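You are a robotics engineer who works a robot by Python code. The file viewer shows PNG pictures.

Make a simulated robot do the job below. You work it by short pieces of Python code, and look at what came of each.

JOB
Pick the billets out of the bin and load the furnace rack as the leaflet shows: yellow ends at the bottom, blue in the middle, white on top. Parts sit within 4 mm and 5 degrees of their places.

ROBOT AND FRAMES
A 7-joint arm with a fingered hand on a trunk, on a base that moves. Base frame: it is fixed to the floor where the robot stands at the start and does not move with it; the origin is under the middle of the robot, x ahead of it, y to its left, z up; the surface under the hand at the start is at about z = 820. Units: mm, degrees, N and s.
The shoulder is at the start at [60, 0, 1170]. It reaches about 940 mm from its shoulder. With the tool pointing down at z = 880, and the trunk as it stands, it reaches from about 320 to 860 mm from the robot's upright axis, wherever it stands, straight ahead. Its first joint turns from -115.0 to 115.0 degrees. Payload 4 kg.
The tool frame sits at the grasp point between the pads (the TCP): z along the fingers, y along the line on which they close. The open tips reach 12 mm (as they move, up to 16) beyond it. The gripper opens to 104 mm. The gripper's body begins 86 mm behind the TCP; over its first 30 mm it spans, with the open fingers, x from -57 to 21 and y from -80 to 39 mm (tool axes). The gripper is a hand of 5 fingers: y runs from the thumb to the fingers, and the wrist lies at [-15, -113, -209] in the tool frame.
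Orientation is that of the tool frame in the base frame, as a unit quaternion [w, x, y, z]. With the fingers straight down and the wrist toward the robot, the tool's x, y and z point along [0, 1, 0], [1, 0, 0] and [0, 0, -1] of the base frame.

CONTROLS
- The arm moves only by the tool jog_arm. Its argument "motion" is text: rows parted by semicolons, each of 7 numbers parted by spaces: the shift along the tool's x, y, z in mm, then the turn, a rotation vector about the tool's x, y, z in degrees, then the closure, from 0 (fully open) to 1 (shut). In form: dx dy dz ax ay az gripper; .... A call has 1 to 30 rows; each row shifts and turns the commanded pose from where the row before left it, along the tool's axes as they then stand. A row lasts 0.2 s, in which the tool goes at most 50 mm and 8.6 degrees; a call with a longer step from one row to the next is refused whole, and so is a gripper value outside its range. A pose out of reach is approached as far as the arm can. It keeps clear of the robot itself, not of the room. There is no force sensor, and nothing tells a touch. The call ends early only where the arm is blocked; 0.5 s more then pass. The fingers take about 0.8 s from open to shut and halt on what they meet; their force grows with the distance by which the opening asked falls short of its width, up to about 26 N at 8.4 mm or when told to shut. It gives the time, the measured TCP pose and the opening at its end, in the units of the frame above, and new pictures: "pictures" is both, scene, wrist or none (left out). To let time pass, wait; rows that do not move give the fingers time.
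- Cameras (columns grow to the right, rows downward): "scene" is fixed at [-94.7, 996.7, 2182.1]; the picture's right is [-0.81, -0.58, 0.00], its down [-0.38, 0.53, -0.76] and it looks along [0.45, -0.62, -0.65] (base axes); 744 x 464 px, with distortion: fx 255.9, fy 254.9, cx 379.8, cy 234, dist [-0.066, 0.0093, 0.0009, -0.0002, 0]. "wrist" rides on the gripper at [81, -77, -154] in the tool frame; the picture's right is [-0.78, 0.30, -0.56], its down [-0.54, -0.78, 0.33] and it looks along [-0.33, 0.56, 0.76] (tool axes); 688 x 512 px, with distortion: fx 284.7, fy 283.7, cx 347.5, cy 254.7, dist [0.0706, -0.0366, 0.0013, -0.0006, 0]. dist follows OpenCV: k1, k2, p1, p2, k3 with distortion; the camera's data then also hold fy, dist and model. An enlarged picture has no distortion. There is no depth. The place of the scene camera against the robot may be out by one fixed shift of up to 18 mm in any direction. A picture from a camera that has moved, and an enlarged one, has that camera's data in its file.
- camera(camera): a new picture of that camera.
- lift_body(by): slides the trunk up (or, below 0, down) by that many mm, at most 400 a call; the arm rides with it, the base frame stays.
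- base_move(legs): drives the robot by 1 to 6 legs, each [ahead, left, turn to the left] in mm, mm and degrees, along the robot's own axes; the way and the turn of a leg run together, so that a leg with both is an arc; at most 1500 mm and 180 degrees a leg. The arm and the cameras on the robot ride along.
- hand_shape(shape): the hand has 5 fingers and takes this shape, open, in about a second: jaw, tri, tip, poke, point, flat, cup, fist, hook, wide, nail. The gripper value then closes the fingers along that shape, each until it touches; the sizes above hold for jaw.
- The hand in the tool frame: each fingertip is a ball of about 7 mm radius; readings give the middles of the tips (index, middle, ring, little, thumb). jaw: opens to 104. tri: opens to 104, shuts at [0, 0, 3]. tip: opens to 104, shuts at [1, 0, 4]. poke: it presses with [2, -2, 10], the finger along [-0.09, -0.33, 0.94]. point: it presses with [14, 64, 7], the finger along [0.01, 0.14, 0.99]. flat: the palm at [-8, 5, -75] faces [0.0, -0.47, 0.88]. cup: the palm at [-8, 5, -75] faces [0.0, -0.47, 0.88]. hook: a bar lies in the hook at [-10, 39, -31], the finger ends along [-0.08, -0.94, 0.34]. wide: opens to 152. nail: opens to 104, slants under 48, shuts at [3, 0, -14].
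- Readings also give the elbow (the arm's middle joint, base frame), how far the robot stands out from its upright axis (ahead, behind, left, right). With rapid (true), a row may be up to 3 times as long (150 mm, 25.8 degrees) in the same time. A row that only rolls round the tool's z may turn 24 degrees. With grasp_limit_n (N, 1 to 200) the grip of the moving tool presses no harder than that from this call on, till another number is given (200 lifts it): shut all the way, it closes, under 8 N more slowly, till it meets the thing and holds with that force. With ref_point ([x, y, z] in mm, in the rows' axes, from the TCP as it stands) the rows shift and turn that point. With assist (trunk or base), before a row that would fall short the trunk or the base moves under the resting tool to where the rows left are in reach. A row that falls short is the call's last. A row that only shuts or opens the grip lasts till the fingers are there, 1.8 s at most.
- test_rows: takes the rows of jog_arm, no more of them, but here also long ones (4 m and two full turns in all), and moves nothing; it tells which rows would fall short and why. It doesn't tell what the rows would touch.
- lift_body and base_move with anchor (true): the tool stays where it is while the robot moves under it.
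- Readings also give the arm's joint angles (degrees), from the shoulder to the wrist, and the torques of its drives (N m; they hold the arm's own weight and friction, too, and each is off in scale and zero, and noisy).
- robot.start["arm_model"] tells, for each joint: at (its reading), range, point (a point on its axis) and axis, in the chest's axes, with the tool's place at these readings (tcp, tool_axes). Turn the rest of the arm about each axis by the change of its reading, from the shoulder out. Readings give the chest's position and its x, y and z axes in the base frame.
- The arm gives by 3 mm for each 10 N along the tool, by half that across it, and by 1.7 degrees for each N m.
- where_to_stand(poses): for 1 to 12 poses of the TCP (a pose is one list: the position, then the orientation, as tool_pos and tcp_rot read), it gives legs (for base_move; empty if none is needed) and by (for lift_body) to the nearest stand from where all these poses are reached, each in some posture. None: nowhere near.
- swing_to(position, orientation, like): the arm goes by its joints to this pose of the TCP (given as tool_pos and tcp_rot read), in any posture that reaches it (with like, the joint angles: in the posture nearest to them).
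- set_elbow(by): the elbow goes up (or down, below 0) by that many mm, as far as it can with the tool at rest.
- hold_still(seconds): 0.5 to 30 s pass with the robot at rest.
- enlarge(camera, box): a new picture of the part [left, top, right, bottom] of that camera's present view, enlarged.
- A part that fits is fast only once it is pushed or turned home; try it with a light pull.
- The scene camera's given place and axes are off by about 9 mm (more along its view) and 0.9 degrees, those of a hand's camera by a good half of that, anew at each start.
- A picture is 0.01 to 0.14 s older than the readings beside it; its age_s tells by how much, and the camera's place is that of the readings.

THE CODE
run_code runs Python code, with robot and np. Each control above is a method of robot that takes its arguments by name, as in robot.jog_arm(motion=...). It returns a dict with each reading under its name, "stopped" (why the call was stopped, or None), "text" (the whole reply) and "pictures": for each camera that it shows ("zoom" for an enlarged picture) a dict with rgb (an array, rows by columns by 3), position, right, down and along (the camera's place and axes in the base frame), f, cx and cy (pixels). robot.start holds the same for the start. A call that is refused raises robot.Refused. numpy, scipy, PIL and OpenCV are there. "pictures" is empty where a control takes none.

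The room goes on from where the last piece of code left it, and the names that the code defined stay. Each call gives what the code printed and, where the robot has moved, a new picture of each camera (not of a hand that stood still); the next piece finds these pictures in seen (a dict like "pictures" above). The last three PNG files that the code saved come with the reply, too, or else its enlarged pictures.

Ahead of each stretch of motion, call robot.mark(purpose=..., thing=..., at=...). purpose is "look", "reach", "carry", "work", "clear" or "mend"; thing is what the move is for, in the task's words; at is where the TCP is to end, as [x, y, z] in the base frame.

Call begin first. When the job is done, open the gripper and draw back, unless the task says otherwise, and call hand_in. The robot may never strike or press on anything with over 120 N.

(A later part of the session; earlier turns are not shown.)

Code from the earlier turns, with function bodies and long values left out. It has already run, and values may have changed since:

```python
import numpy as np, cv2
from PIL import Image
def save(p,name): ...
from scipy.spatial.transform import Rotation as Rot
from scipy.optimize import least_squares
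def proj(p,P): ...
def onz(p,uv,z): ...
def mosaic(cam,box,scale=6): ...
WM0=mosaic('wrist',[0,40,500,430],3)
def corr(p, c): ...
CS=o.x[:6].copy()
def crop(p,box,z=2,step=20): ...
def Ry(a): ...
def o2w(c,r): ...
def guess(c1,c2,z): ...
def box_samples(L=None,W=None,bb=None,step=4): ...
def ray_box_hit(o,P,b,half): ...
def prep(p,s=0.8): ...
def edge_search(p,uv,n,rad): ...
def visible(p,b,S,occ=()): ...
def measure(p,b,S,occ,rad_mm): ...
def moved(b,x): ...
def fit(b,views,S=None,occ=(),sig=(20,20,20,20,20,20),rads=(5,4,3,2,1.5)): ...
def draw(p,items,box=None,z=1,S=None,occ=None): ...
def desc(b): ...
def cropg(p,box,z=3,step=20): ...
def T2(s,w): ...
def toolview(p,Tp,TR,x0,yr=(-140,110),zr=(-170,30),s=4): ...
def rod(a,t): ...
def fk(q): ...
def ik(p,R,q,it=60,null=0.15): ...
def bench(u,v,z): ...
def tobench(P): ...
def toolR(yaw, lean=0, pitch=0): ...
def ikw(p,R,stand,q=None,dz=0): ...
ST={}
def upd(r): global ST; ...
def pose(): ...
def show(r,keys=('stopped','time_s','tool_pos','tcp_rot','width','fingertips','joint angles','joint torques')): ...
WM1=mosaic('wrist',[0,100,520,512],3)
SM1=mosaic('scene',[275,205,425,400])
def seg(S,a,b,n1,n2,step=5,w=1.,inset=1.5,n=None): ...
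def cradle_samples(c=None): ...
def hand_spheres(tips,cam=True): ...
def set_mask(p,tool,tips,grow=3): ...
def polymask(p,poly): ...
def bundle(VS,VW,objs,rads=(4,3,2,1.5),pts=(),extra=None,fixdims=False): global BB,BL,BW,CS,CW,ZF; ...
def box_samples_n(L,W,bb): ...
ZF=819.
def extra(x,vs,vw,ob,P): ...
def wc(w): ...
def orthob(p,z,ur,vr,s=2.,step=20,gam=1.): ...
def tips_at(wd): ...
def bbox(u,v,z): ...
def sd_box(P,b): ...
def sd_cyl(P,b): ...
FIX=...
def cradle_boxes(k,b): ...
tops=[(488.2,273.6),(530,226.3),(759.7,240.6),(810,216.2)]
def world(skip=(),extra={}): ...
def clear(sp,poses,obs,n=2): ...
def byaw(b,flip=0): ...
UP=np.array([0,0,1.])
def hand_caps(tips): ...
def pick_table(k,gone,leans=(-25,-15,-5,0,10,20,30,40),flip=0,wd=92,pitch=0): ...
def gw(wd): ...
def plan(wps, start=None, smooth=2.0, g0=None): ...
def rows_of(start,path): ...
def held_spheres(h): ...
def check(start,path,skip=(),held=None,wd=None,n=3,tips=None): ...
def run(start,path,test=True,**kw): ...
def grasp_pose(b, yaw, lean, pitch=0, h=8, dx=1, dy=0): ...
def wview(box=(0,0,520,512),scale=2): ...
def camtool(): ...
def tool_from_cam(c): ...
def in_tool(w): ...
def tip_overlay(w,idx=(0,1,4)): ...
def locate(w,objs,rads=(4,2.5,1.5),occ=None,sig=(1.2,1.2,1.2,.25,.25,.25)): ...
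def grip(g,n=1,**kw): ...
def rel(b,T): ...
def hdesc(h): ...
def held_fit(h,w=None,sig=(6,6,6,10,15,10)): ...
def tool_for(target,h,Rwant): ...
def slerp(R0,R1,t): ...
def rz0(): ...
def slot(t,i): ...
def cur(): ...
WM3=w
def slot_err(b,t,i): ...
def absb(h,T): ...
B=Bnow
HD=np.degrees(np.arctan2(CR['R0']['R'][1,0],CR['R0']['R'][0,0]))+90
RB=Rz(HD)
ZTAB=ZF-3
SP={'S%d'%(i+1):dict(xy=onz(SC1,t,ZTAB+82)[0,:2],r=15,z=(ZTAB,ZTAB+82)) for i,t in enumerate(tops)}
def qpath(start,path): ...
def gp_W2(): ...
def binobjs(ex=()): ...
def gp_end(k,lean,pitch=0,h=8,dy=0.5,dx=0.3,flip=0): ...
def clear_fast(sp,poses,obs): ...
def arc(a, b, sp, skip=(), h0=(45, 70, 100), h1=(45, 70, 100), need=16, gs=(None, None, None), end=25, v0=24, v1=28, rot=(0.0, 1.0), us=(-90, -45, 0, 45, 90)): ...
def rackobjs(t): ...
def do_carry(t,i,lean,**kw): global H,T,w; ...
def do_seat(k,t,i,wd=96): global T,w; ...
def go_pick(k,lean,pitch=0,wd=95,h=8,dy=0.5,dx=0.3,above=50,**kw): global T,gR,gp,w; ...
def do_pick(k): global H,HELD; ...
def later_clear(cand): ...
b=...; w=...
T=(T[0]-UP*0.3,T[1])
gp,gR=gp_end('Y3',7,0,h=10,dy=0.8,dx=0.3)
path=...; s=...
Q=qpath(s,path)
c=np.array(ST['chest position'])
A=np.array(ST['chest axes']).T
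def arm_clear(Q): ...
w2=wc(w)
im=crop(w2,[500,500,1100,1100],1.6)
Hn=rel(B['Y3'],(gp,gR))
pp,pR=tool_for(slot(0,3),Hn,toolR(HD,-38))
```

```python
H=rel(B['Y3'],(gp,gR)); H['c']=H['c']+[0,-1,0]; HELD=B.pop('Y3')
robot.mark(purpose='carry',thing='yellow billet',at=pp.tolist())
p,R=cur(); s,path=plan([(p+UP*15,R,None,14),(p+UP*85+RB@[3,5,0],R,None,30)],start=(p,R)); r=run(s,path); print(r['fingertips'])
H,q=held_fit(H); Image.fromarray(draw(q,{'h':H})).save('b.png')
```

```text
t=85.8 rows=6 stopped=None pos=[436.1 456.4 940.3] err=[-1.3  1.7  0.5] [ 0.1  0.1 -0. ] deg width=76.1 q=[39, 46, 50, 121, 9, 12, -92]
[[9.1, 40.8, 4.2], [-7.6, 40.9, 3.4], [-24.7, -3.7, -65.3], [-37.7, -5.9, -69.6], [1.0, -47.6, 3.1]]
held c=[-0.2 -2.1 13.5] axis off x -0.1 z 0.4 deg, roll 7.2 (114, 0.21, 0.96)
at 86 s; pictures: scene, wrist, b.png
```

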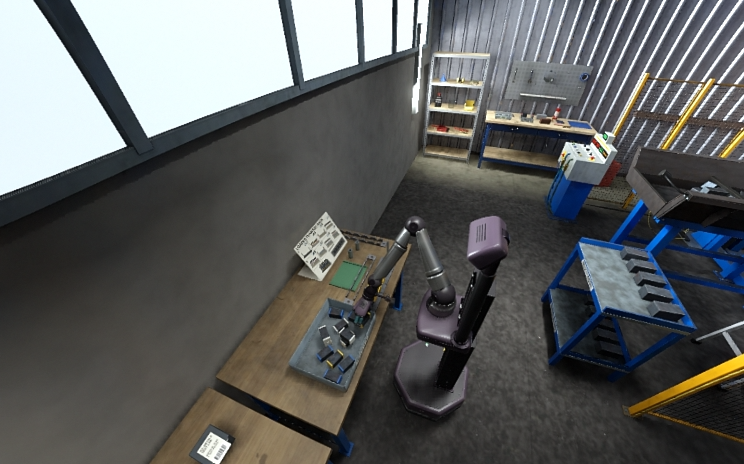

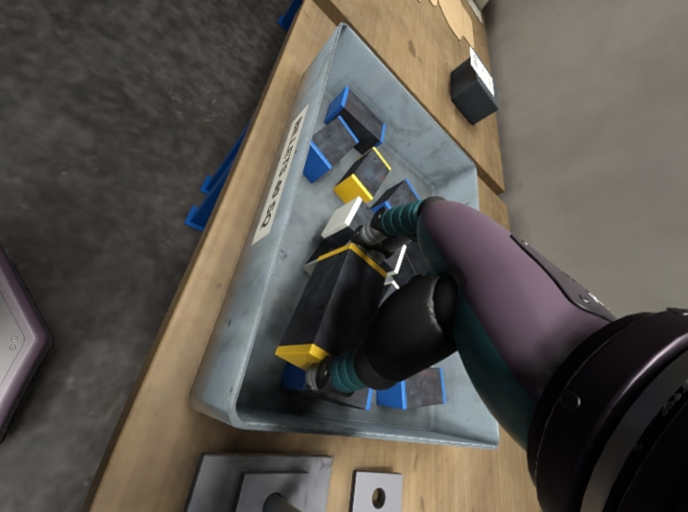

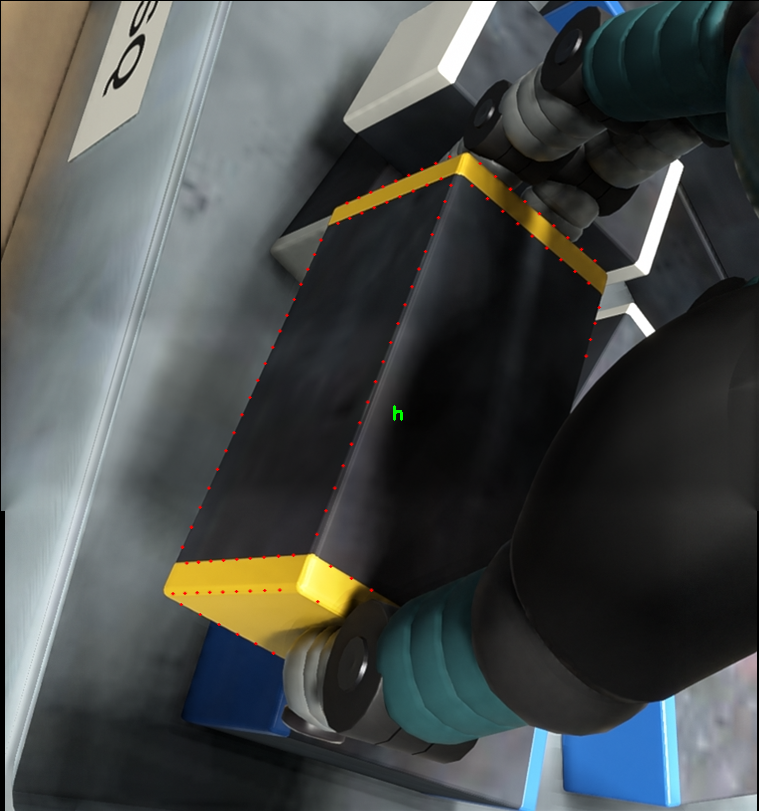

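```python
def do_carry(t,i,lean,shift=(0,0,0),**kw):
    global H,T,w
    pp,pR=tool_for(slot(t,i),H,toolR(HD,lean))
    robot.mark(purpose='carry',thing=['yellow','blue','white'][t]+' billet',at=pp.tolist())
    s,path=arc(cur(),(pp+RB@np.array(shift,float),pR),np.vstack([hand_spheres(tips_at(80)),held_spheres(H)]),**kw)
    tr=robot.test_rows(motion='; '.join(rows_of(s,path)[:30]))['text']
    if 'every row is in reach' not in tr: print(tr); raise RuntimeError('reach')
    r=run(s,path,test=False); print(r['fingertips'])
    H,q=held_fit(H); w=wview(); ob=rackobjs(t); occ={k:b for k,b in ob.items() if 'S' not in b}; occ['h']=absb(H,pose())
    T=locate(w,ob,occ=occ); Image.fromarray(draw(wc(w),{**ob,'h':absb(H,T)})).save('a.png')
    pp,pR=tool_for(slot(t,i),H,T[1]); print('to go',(pp-T[0])@RB,Rot.from_matrix(pR@T[1].T).as_rotvec(degrees=True)@RB, 'clear at seat',clear(hand_spheres(tips_at(96)),[(pp,pR)],world(),2))
do_carry(0,3,-38,shift=(0,3,0),h0=(20,50,80),h1=(45,70,100),need=13)
Image.fromarray(robot.enlarge(camera='scene',box=[345,225,425,300])['pictures']['zoom']['rgb']).save('b.png')
```

```text
arc [[-38.0, 338.0, 960.0], [-115.0, 265.0, 1000.0], [-106.0, 145.0, 1000.0], [2.0, -77.0, 921.0]] clear 14 Y4 rows 15
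t=89.4 rows=15 stopped=None pos=[596.3  68.3 899.7] err=[ 1.5 -0.5 -1.4] [ 0.2 -0.1 -0.1] deg width=74.4 q=[77, 69, 35, 80, 25, 47, -66]
[[8.0, 41.1, 4.4], [-10.3, 41.0, 4.3], [-24.7, -3.7, -65.3], [-37.7, -5.9, -69.6], [-0.9, -48.6, 2.7]]
held c=[-3.  -2.1 13.1] axis off x 0.6 z 0.8 deg, roll 5.7 (110, 0.33, 0.88)
locate n=774 med=0.34 in=0.92 dv=[-0.77  2.17 -1.06  0.16  0.01 -0.01] tool-reading=[-0.81 -0.6  -0.52] [ 0.13 -0.05  0.2 ]
to go [ -0.37   0.37 -21.86] [ 1.24  0.48 -0.91] clear at seat [(11.8, 'postR', np.int64(0), [-40.0, -14.0, -103.0]), (14.7, 'R0t14', np.int64(0), [-44.0, 28.0, -38.0])]
at 89 s; pictures: scene, wrist, a.png, b.png
```

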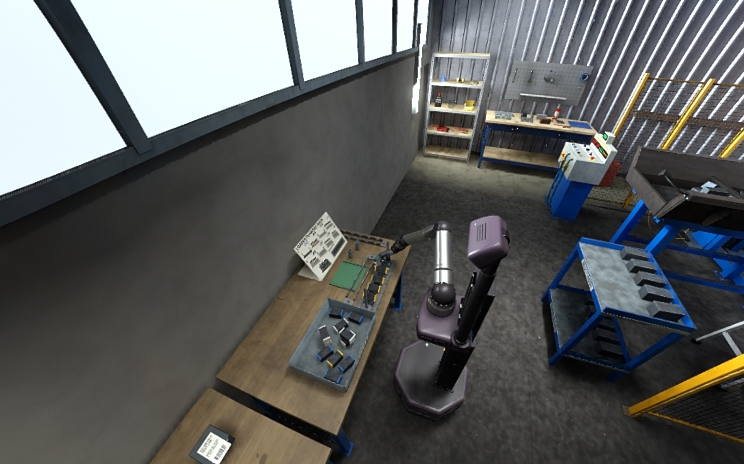

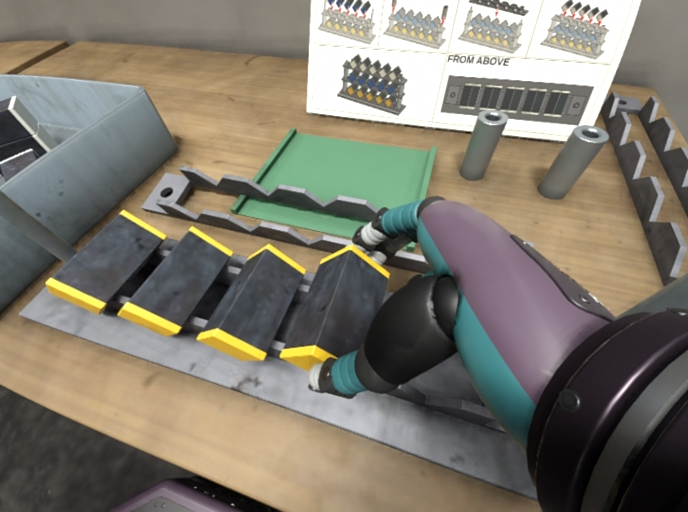

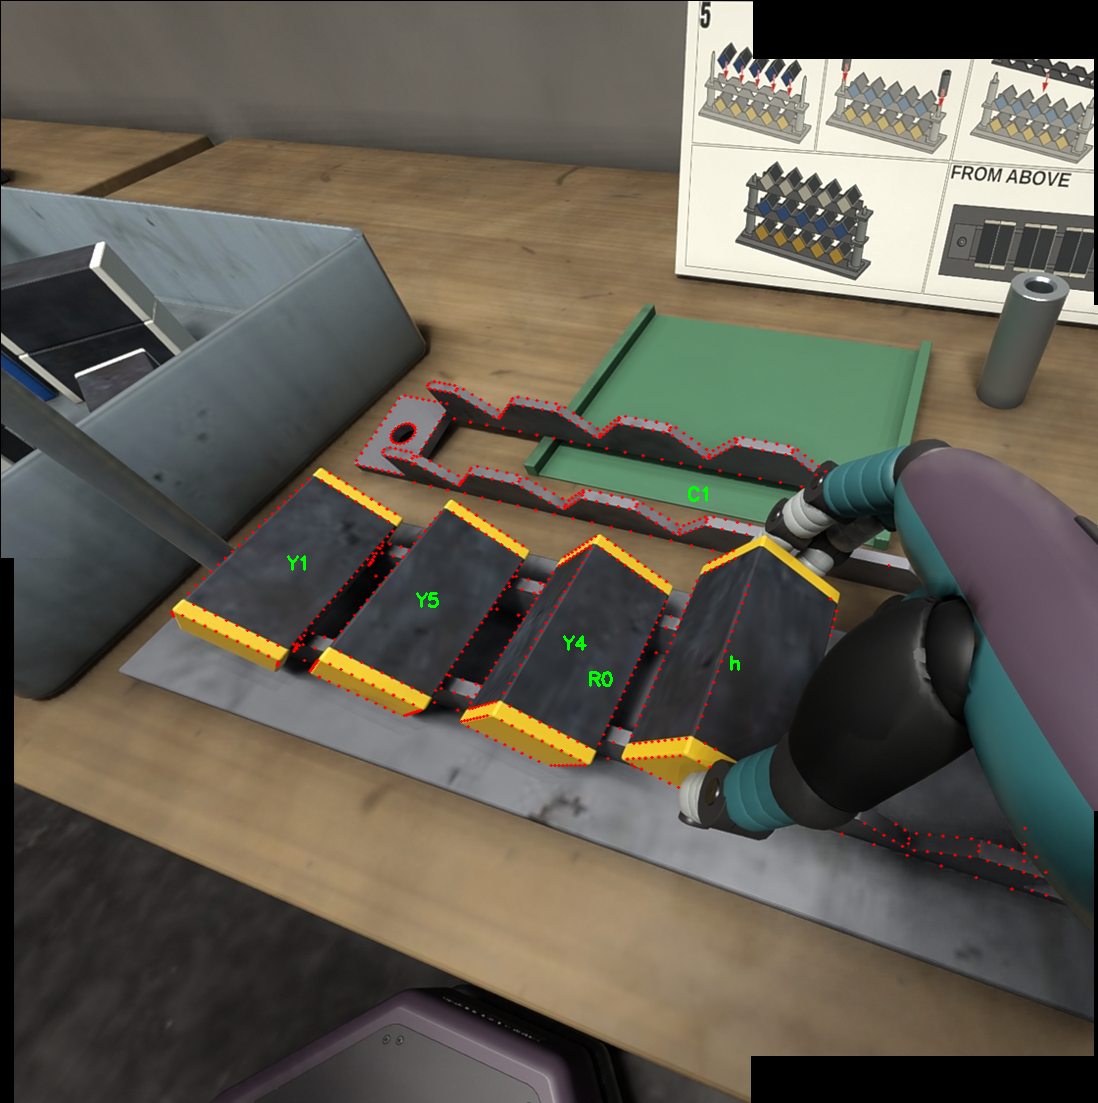

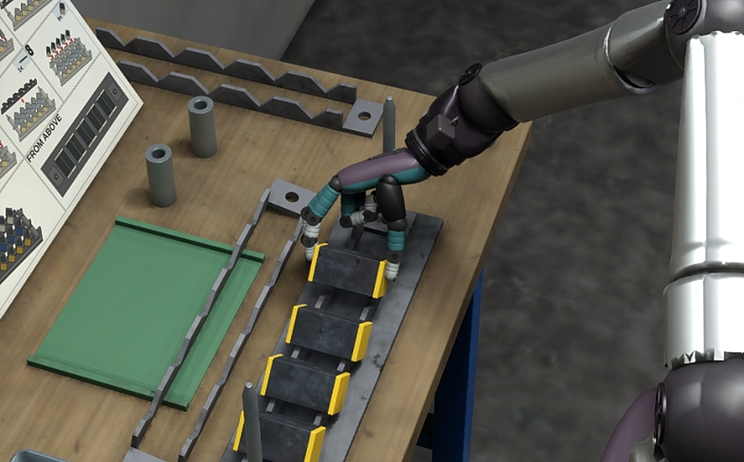

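```python
do_seat('Y3',0,3); WM5=w
go_pick('Y2',-10,wd=92,h=8,dx=-0.7,dy=0,h0=(50,75,100))
```

```text
t=90.9 rows=5 stopped=None pos=[595.4  68.3 877.3] err=[0.4 0.4 1. ] [-0.4 -0.   0.2] deg width=74.3 q=[76, 72, 34, 78, 25, 47, -66]
grip t=93.5 96.9 [[8.3, 56.2, 4.6], [-9.1, 56.2, 3.5], [-25.6, -7.2, -55.3], [-36.1, -7.7, -61.6], [-0.2, -56.5, 2.0]] [595.6, 69.2, 879.1] None
locate n=785 med=0.39 in=0.91 dv=[ 0.14  1.46 -0.52  0.25 -0.08 -0.13] tool-reading=[-0.81 -0.67 -2.26] [ 0.25 -0.25  0.1 ]
held c=[-3.5 -2.3 12.3] axis off x 1.0 z 0.7 deg, roll 6.9 (110, 0.35, 0.9)
SEATED Y3 off (u,v,z)=[-0.3 -0.3 -0.2] turn=[ 1.  -0.3  0.4]
arc [[2.0, -77.0, 927.0], [17.0, 145.0, 1050.0], [17.0, 265.0, 1050.0], [35.0, 554.0, 917.0]] clear 17 Y3 rows 20
[(3.6, 'Y3', 0, [-0.0, -53.0, -13.0]), (12.3, 'postR', 0, [-40.0, -14.0, -103.0]), (17.4, 'R0t14', 0, [-44.0, 28.0, -38.0])]
t=98.6 rows=20 stopped=None pos=[450.7 685.3 902.1] err=[4.8 2.1 0. ] [-0.   0.3 -0.1] deg width=91.4 q=[-1, 62, 37, 85, 7, 22, -56]
locate n=657 med=0.31 in=0.87 dv=[-0.57  0.36 -1.   -0.09 -0.11 -0.  ] tool-reading=[ 0.   -1.8  -0.28] [-0.11  0.12  0.04]
Y2 refit moved [-0.2  0.   0.1] (98, 0.33, 0.88)
clear [(2.6, 'Y2', np.int64(0), [-0.0, -52.0, -13.0]), (5.4, 'B5', np.int64(1), [8.0, 53.0, 3.0]), (10.2, 'B3', np.int64(0), [-27.0, 28.0, -32.0]), (18.1, 'W4', np.int64(0), [-0.0, -54.0, -2.0])]
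at 99 s; pictures: scene, wrist, a.png, b.png
```

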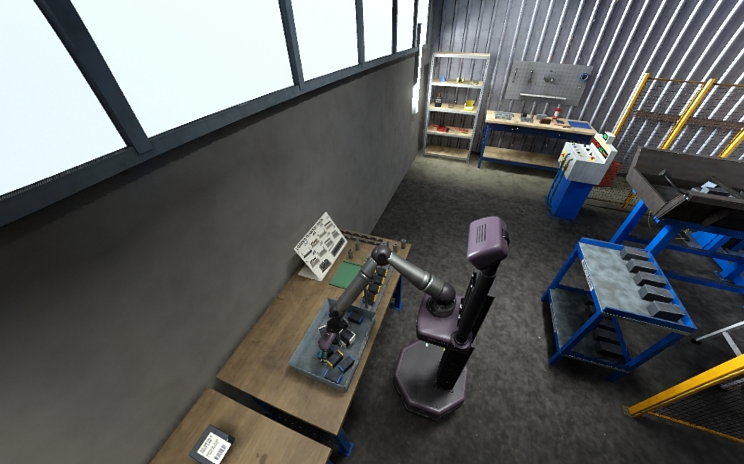

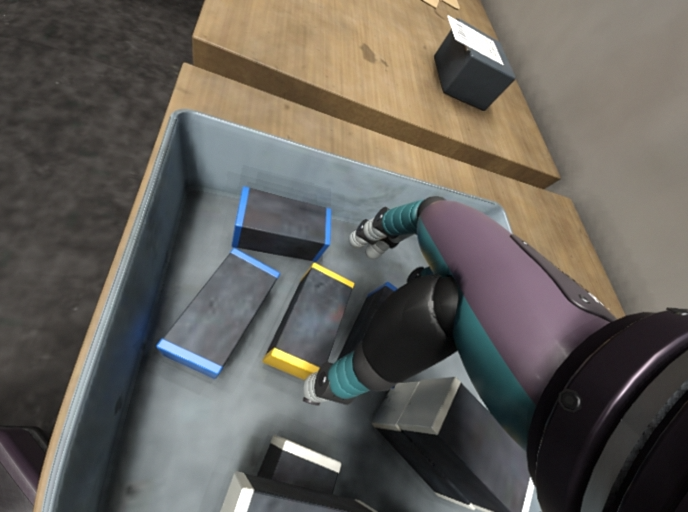

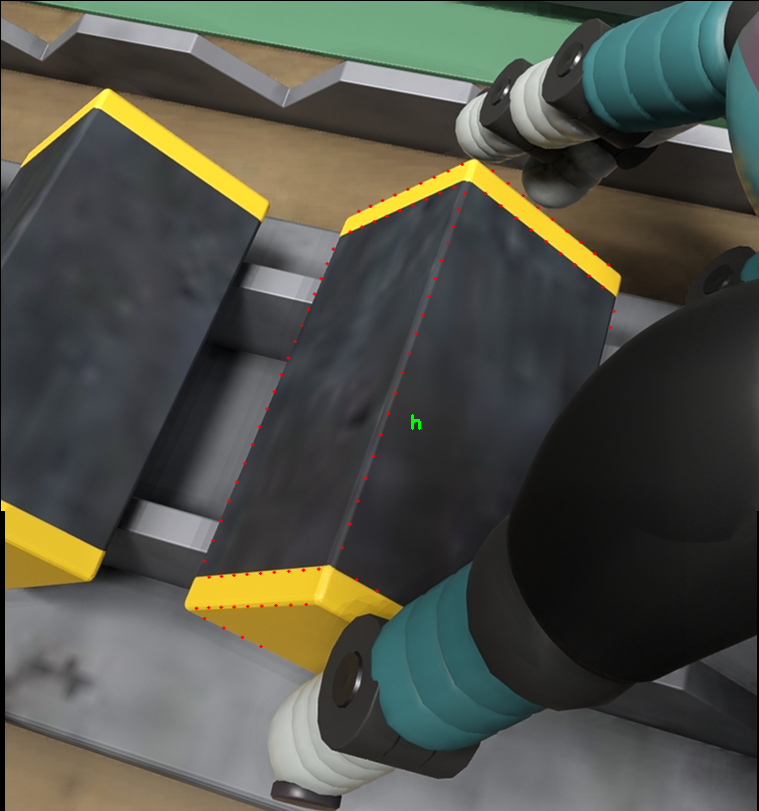

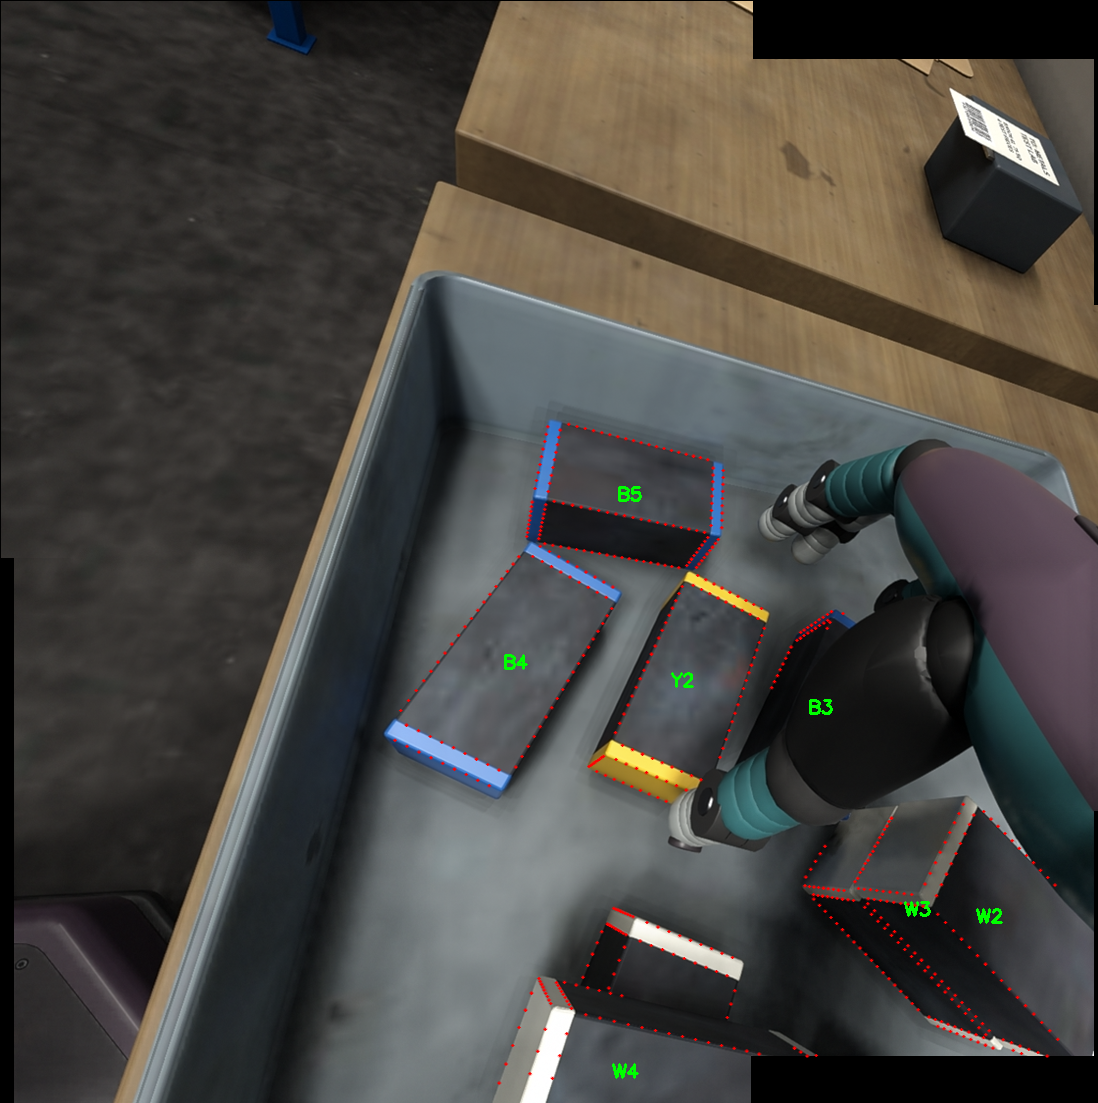

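```python
if do_pick('Y2'): do_carry(0,4,35,v0=20,h0=(55,80,110))
```

```text
t=100.1 rows=5 stopped=None pos=[443.3 684.5 852.2] err=[-2.6  1.3  0.1] [-0.2 -0.4  0. ] deg width=91.4 q=[-2, 68, 36, 84, 6, 17, -58]
grip t=101.7 71.6 [[9.3, 44.0, 4.1], [-8.9, 45.7, 4.4], [-24.7, -6.3, -62.1], [-35.9, -8.6, -68.6], [0.3, -45.1, 3.4]] [445.7, 682.9, 852.8] None
tips before [8.1, 54.3, 3.8] [-8.8, 53.8, 3.8] [-0.1, -55.0, 2.5]
held c=[ 0.7  1.6 11.3] axis off x 0.1 z -0.4 deg, roll -10.0 (124, 0.14, 0.98)
ok True
arc [[35.0, 554.0, 932.0], [107.0, 265.0, 1000.0], [98.0, 145.0, 1000.0], [-2.0, -138.0, 945.0]] clear 18 W1 rows 24
t=107.7 rows=24 stopped=None pos=[604.7   9.9 897.2] err=[-4.3  0.5 -2.7] [0.1 0.2 0.1] deg width=69.0 q=[42, 48, 4, 112, 2, -28, -54]
[[8.7, 45.0, 3.2], [-8.9, 45.7, 4.4], [-24.9, -4.2, -65.1], [-36.7, -4.9, -69.8], [0.8, -43.4, 3.0]]
held c=[ 1.7  2.1 12.5] axis off x -0.4 z -0.3 deg, roll -8.1 (123, 0.16, 0.98)
locate n=564 med=0.39 in=0.87 dv=[-2.43 -1.06 -0.12 -0.04  0.12  0.08] tool-reading=[-0.    2.03 -1.19] [ 0.01 -0.06 -0.18]
to go [  2.89  -3.39 -19.77] [-2.09  0.17  0.57] clear at seat [(20.4, 'Y3', np.int64(0), [9.0, 45.0, -37.0]), (20.8, 'R0t14', np.int64(0), [8.0, 54.0, -1.0])]
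at 108 s; pictures: scene, wrist, b.png, a.png
```

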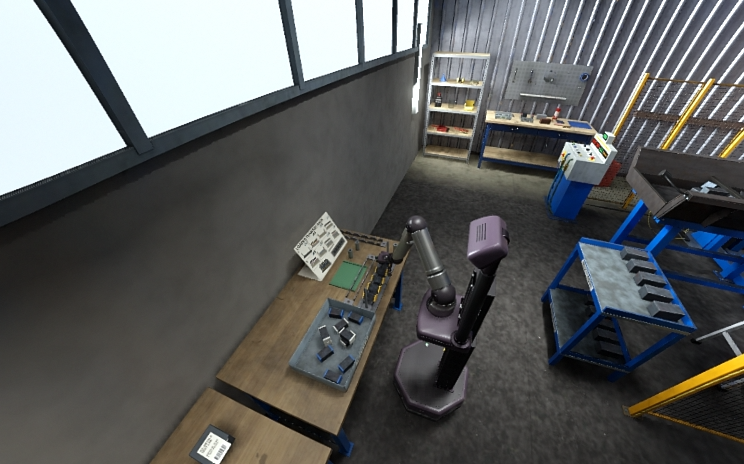

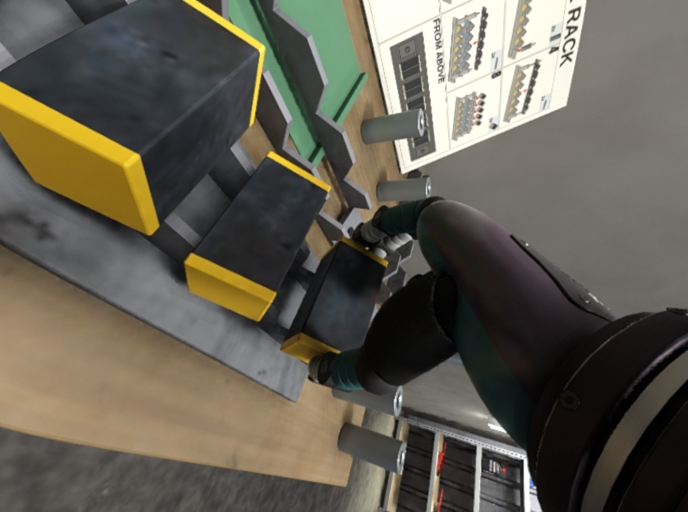

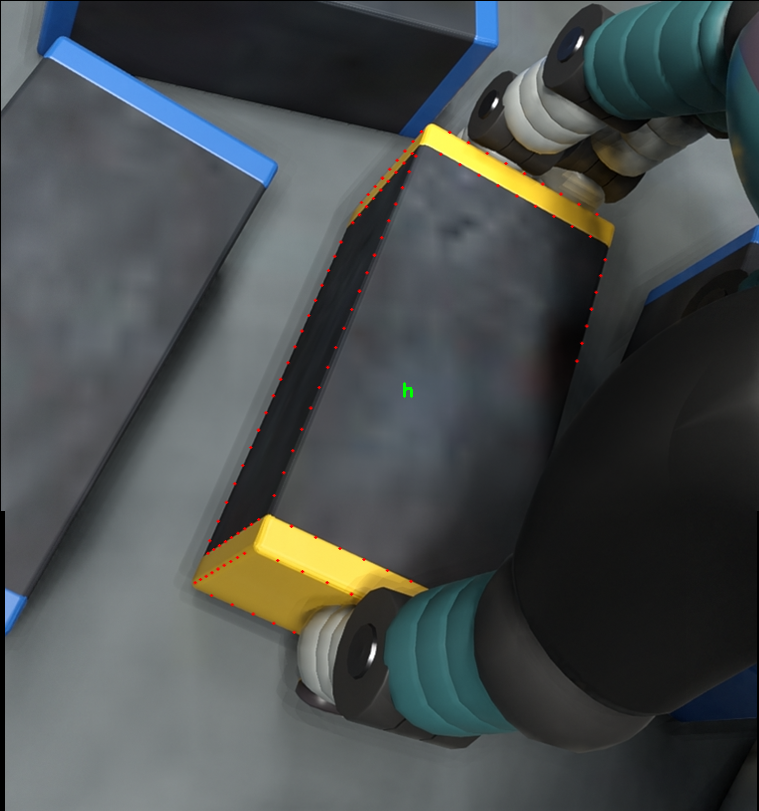

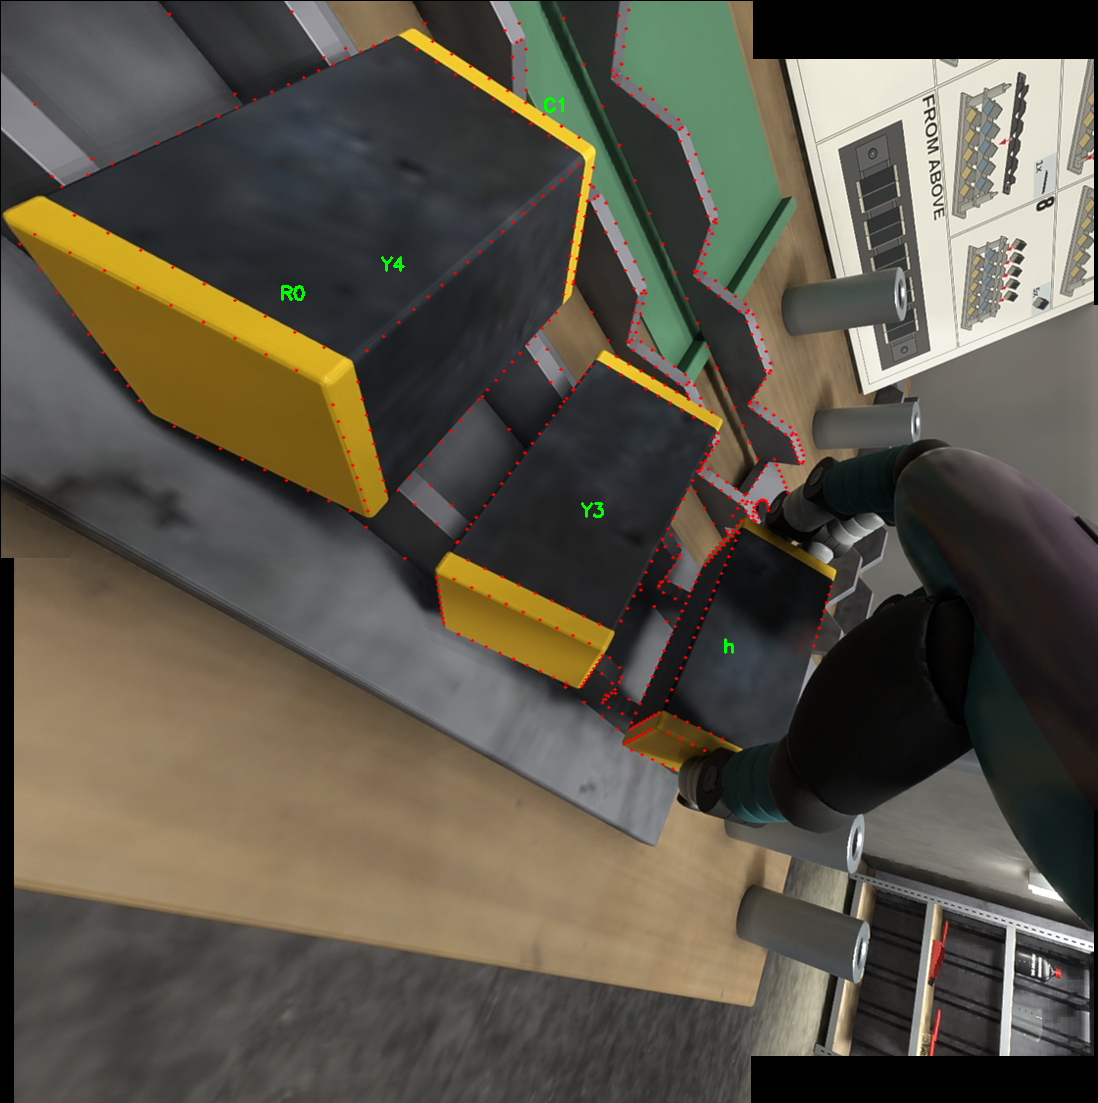

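```python
WM6=w
do_seat('Y2',0,4); WM7=w
SM2=mosaic('scene',[275,205,425,400])
def cyl_samples(cam_pos,b,ro,ri,hgt,cone=None,n=28,bottom=True):
    # b: origin in the middle of the top face, z up; silhouettes depend on the camera
    S=[]; up=(0,0,1); o=(np.array(cam_pos)-b['c'])@b['R']; az=np.arctan2(o[1],o[0]); D=np.hypot(o[0],o[1]); da=np.arccos(min(ro/D,1))
    for a in np.arange(n)*2*np.pi/n:
        c,s=np.cos(a),np.sin(a)
        if cone is None:
            S.append([ro*c,ro*s,0,-s,c,0,*up,c,s,0,1]); S.append([ri*c,ri*s,0,-s,c,0,*up,*up,0.7])
            if bottom: S.append([ro*c,ro*s,-hgt,-s,c,0,c,s,0,c,s,0,0.7])
        elif int(round(a/(2*np.pi/n)))%2==0: S.append([ri*c,ri*s,0,-s,c,0,*up,*up,0.7])
    v=o/np.linalg.norm(o)
    for a in(az-da,az+da):
        for z in np.linspace(-4-(cone or 0),-hgt+4,16): S.append([ro*np.cos(a),ro*np.sin(a),z,0,0,1,*v,*v,1])
    return np.array(S,float)
def fit_cyl(b,views,dims,free=(1,1,1),sig=(5,5,5,.05,.05),rads=(5,3,2,1.2),cone=None,occ=(),bottom=True):
    x=np.zeros(8); sg=np.r_[sig,[2 if f else 1e-3 for f in free]]
    def mk(x):
        q=dict(b); q['c']=b['c']+x[:3]; q['R']=b['R']@Rot.from_rotvec(np.radians([x[3],x[4],0])).as_matrix(); return q,np.array(dims)+x[5:]
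    for rad in rads:
        q,d=mk(x); ms=[(p,measure(p,q,cyl_samples(p['position'],q,*d,cone=cone,bottom=bottom),occ,rad)) for p in views]; ms=[(p,m) for p,m in ms if m is not None and len(m['idx'])>3]
        def r(x):
            q,d=mk(x)
            return np.concatenate([((proj(p,cyl_samples(p['position'],q,*d,cone=cone,bottom=bottom)[m['idx'],:3]@q['R'].T+q['c'])-m['uv'])*m['n']).sum(1)*m['w']/max(0.7,0.3*m['ppm']) for p,m in ms])
        x=least_squares(lambda x:np.r_[(lambda e:np.sign(e)*np.sqrt(np.log1p(e*e)))(r(x)),x/sg],x).x
    e=r(x); q,d=mk(x); return q,d,(len(e),round(float(np.median(np.abs(e))),2),round(float(np.mean(np.abs(e)<1)),2))
def draw_cyl(p,b,d,half=None,cone=None,size=360):
    S=cyl_samples(p['position'],b,*d,cone=cone); ok=visible(p,b,S); mid=b['c']-b['R'][:,2]*d[2]/2; u=proj(p,mid)[0]
    h=half or 0.8*d[2]*p['f']/np.linalg.norm(mid-p['position']); z=size/2/h
    im=cv2.resize(crop(p,[u[0]-h,u[1]-h,u[0]+h,u[1]+h],z),(size,size))
    for x in (proj(p,S[ok,:3]@b['R'].T+b['c'])-u+h)*z: cv2.circle(im,(int(x[0]),int(x[1])),1,(255,0,0),-1)
    return im
SC1=corr(SM1,CS); SC2=corr(SM2,CS); ims=[]; SPc={}
for k,vs in (('S1',[SC1,wc(WM5),wc(WM6)]),('S2',[SC1,wc(WM6)]),('S3',[SC1,wc(WM0),wc(WM6)]),('S4',[SC1,wc(WM0),wc(WM6)])):
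    b=dict(c=np.r_[SP[k]['xy'],ZTAB+82],R=np.eye(3))
    b,d,q=fit_cyl(b,vs,(15,8,82)); SPc[k]=b; print(k,tobench(b['c']),d,q); ims.append(np.hstack([draw_cyl(v,b,d,size=300) for v in (vs+vs)[:3]]))
Image.fromarray(np.vstack(ims)).save('b.png'); save(SM2,'c.png')
```

```text
t=108.8 rows=4 stopped=None pos=[609.3   8.5 878.8] err=[ 0.9 -1.   3.6] [ 0.1 -0.1 -0.1] deg width=70.7 q=[40, 52, 2, 110, 3, -32, -55]
grip t=110.5 94.8 [[9.0, 54.2, 3.8], [-9.5, 56.2, 3.5], [-24.1, -7.4, -56.6], [-36.1, -8.1, -62.1], [-0.6, -56.0, 1.8]] [609.3, 8.9, 877.4] None
locate n=443 med=0.38 in=0.85 dv=[-2.56  0.62  0.06 -0.02  0.11 -0.02] tool-reading=[-1.29  1.2  -1.77] [-0.16 -0.19 -0.15]
held c=[ 0.9  2.1 12. ] axis off x -0.3 z -0.3 deg, roll -8.7 (98, 0.28, 0.86)
SEATED Y2 off (u,v,z)=[-0.2  0.3  0.3] turn=[-0.8 -0.2 -0.1]
S1 [ 270.42 -160.13  899.69] [15.6   7.39 78.48] (229, 0.47, 0.75)
S2 [ 259.47 -258.71  894.39] [15.73  7.25 76.09] (166, 0.32, 0.92)
S3 [ -19.51 -321.81  898.5 ] [15.43  6.91 76.91] (147, 0.37, 0.85)
S4 [ -64.93 -387.3   895.59] [15.7   7.4  77.37] (189, 0.3, 0.89)
at 110 s; pictures: scene, wrist, a.png, b.png, c.png
```

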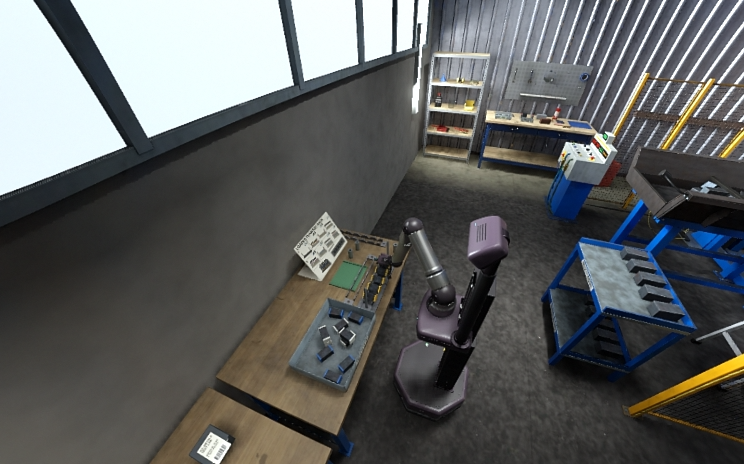

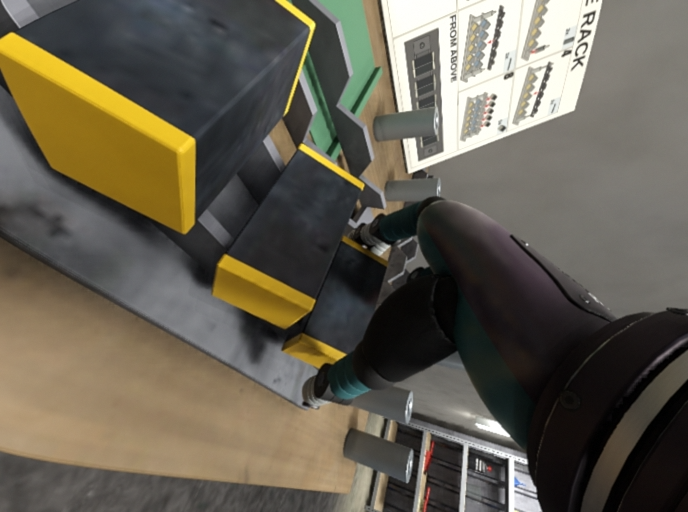

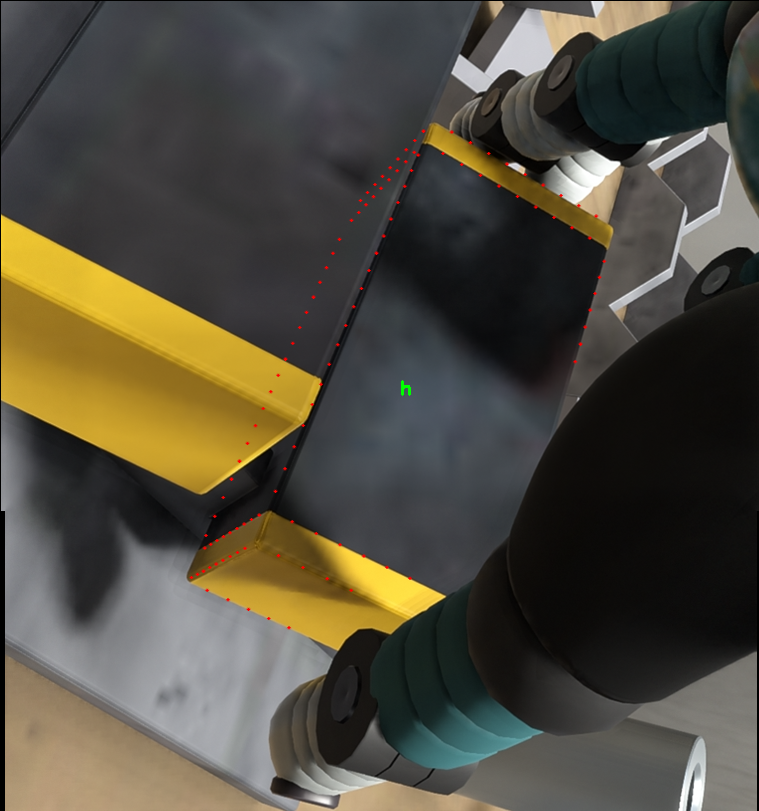

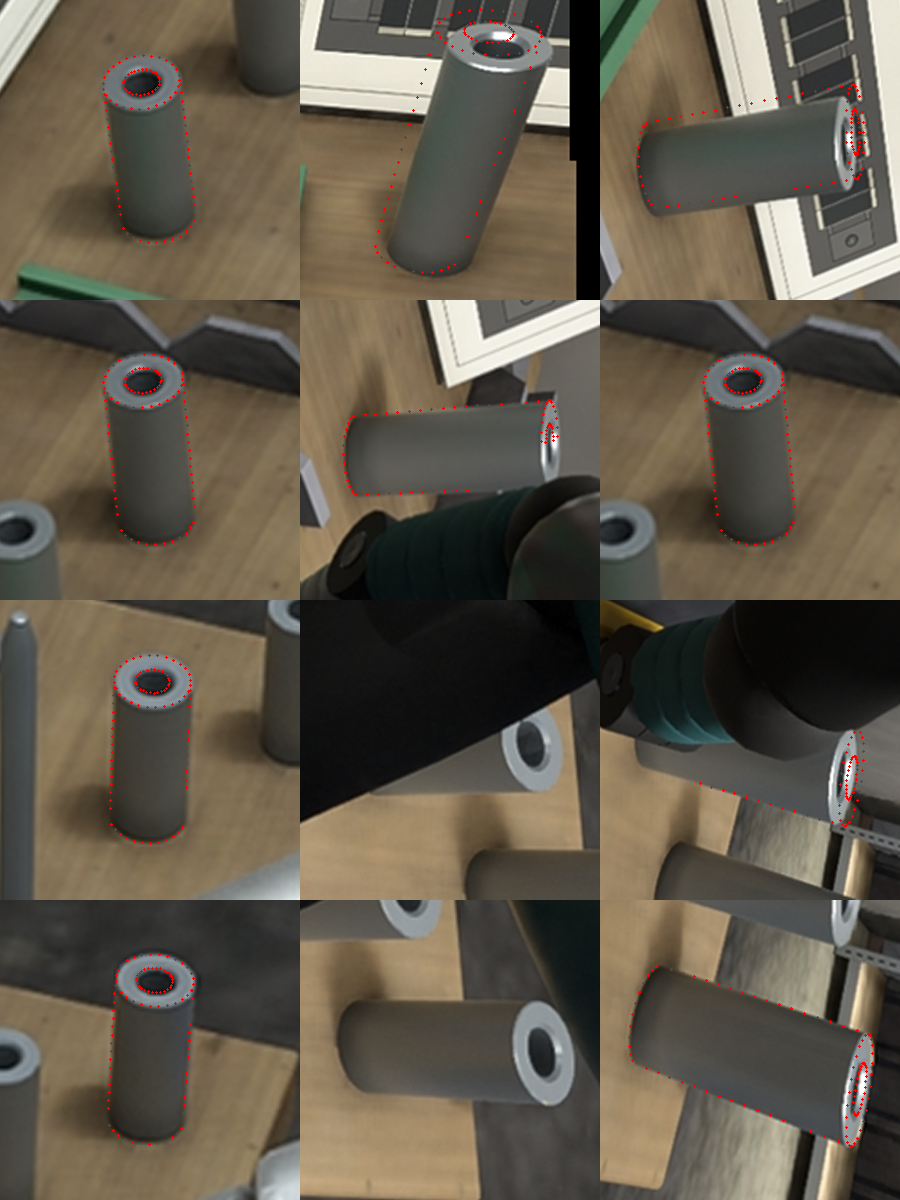

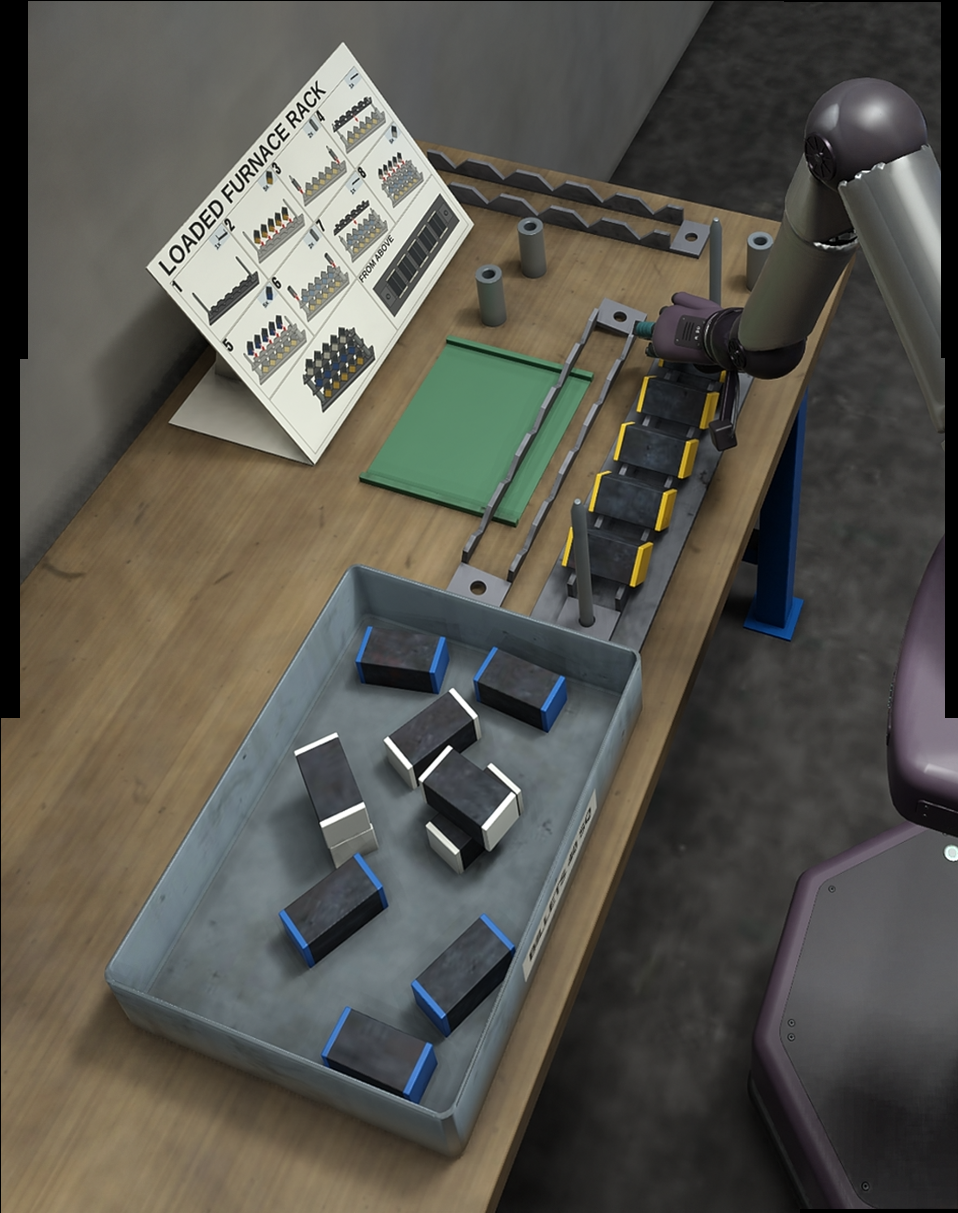

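```python
ims=[]; SD=np.array([15.7,7.4,76.])
for w_ in (WM0,): w_.pop('mask',None)
for k,vs in (('S1',[SC1,wc(WM5),wc(WM6)]),('S2',[SC1,wc(WM6),wc(WM7)]),('S3',[SC1,wc(WM0),wc(WM6)]),('S4',[SC1,wc(WM0),wc(WM6)])):
    b=dict(c=onz(SC1,tops[int(k[1])-1],894)[0],R=np.eye(3))
    b,d,q=fit_cyl(b,vs,SD,rads=(3,2,1.2)); SPc[k]=b; SP[k]=dict(xy=b['c'][:2],r=16,z=(ZTAB,895)); print(k,tobench(b['c']),d,q); ims.append(np.hstack([draw_cyl(v,b,d,size=300) for v in vs]))
Image.fromarray(np.vstack(ims)).save('a.png')
PO={}; ims=[]
for k,v,vs in (('postL',205,[SC2,wc(WM1),wc(WM3)]),('postR',-205,[SC1,SC2,wc(WM1)])):
    b=dict(c=bench(0,v,1029.4),R=np.eye(3)); b,d,q=fit_cyl(b,vs,(7,3,120),free=(1,1,0),cone=22,rads=(3,2,1.2),sig=(2,2,2,.05,.05)); PO[k]=b; print(k,tobench(b['c']),d,q); ims.append(np.hstack([draw_cyl(v,b,d,cone=22,size=400) for v in vs]))
Image.fromarray(np.vstack(ims)).save('b.png')
```

```text
S1 [ 272.99 -164.98  894.33] [15.72  7.4  76.  ] (300, 0.37, 0.8)
S2 [ 259.42 -258.78  894.46] [15.78  7.18 76.17] (225, 0.39, 0.87)
S3 [ -18.23 -326.57  893.53] [15.8   7.24 75.83] (231, 0.39, 0.88)
S4 [ -64.69 -389.13  893.49] [15.83  7.24 75.95] (298, 0.36, 0.88)
postL [  -0.07  204.68 1029.02] [  6.87   3.   120.  ] (135, 0.26, 0.9)
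postR [  -0.14 -204.65 1028.99] [  6.8    2.45 120.  ] (92, 0.13, 0.98)
at 110 s; pictures: a.png, b.png
```

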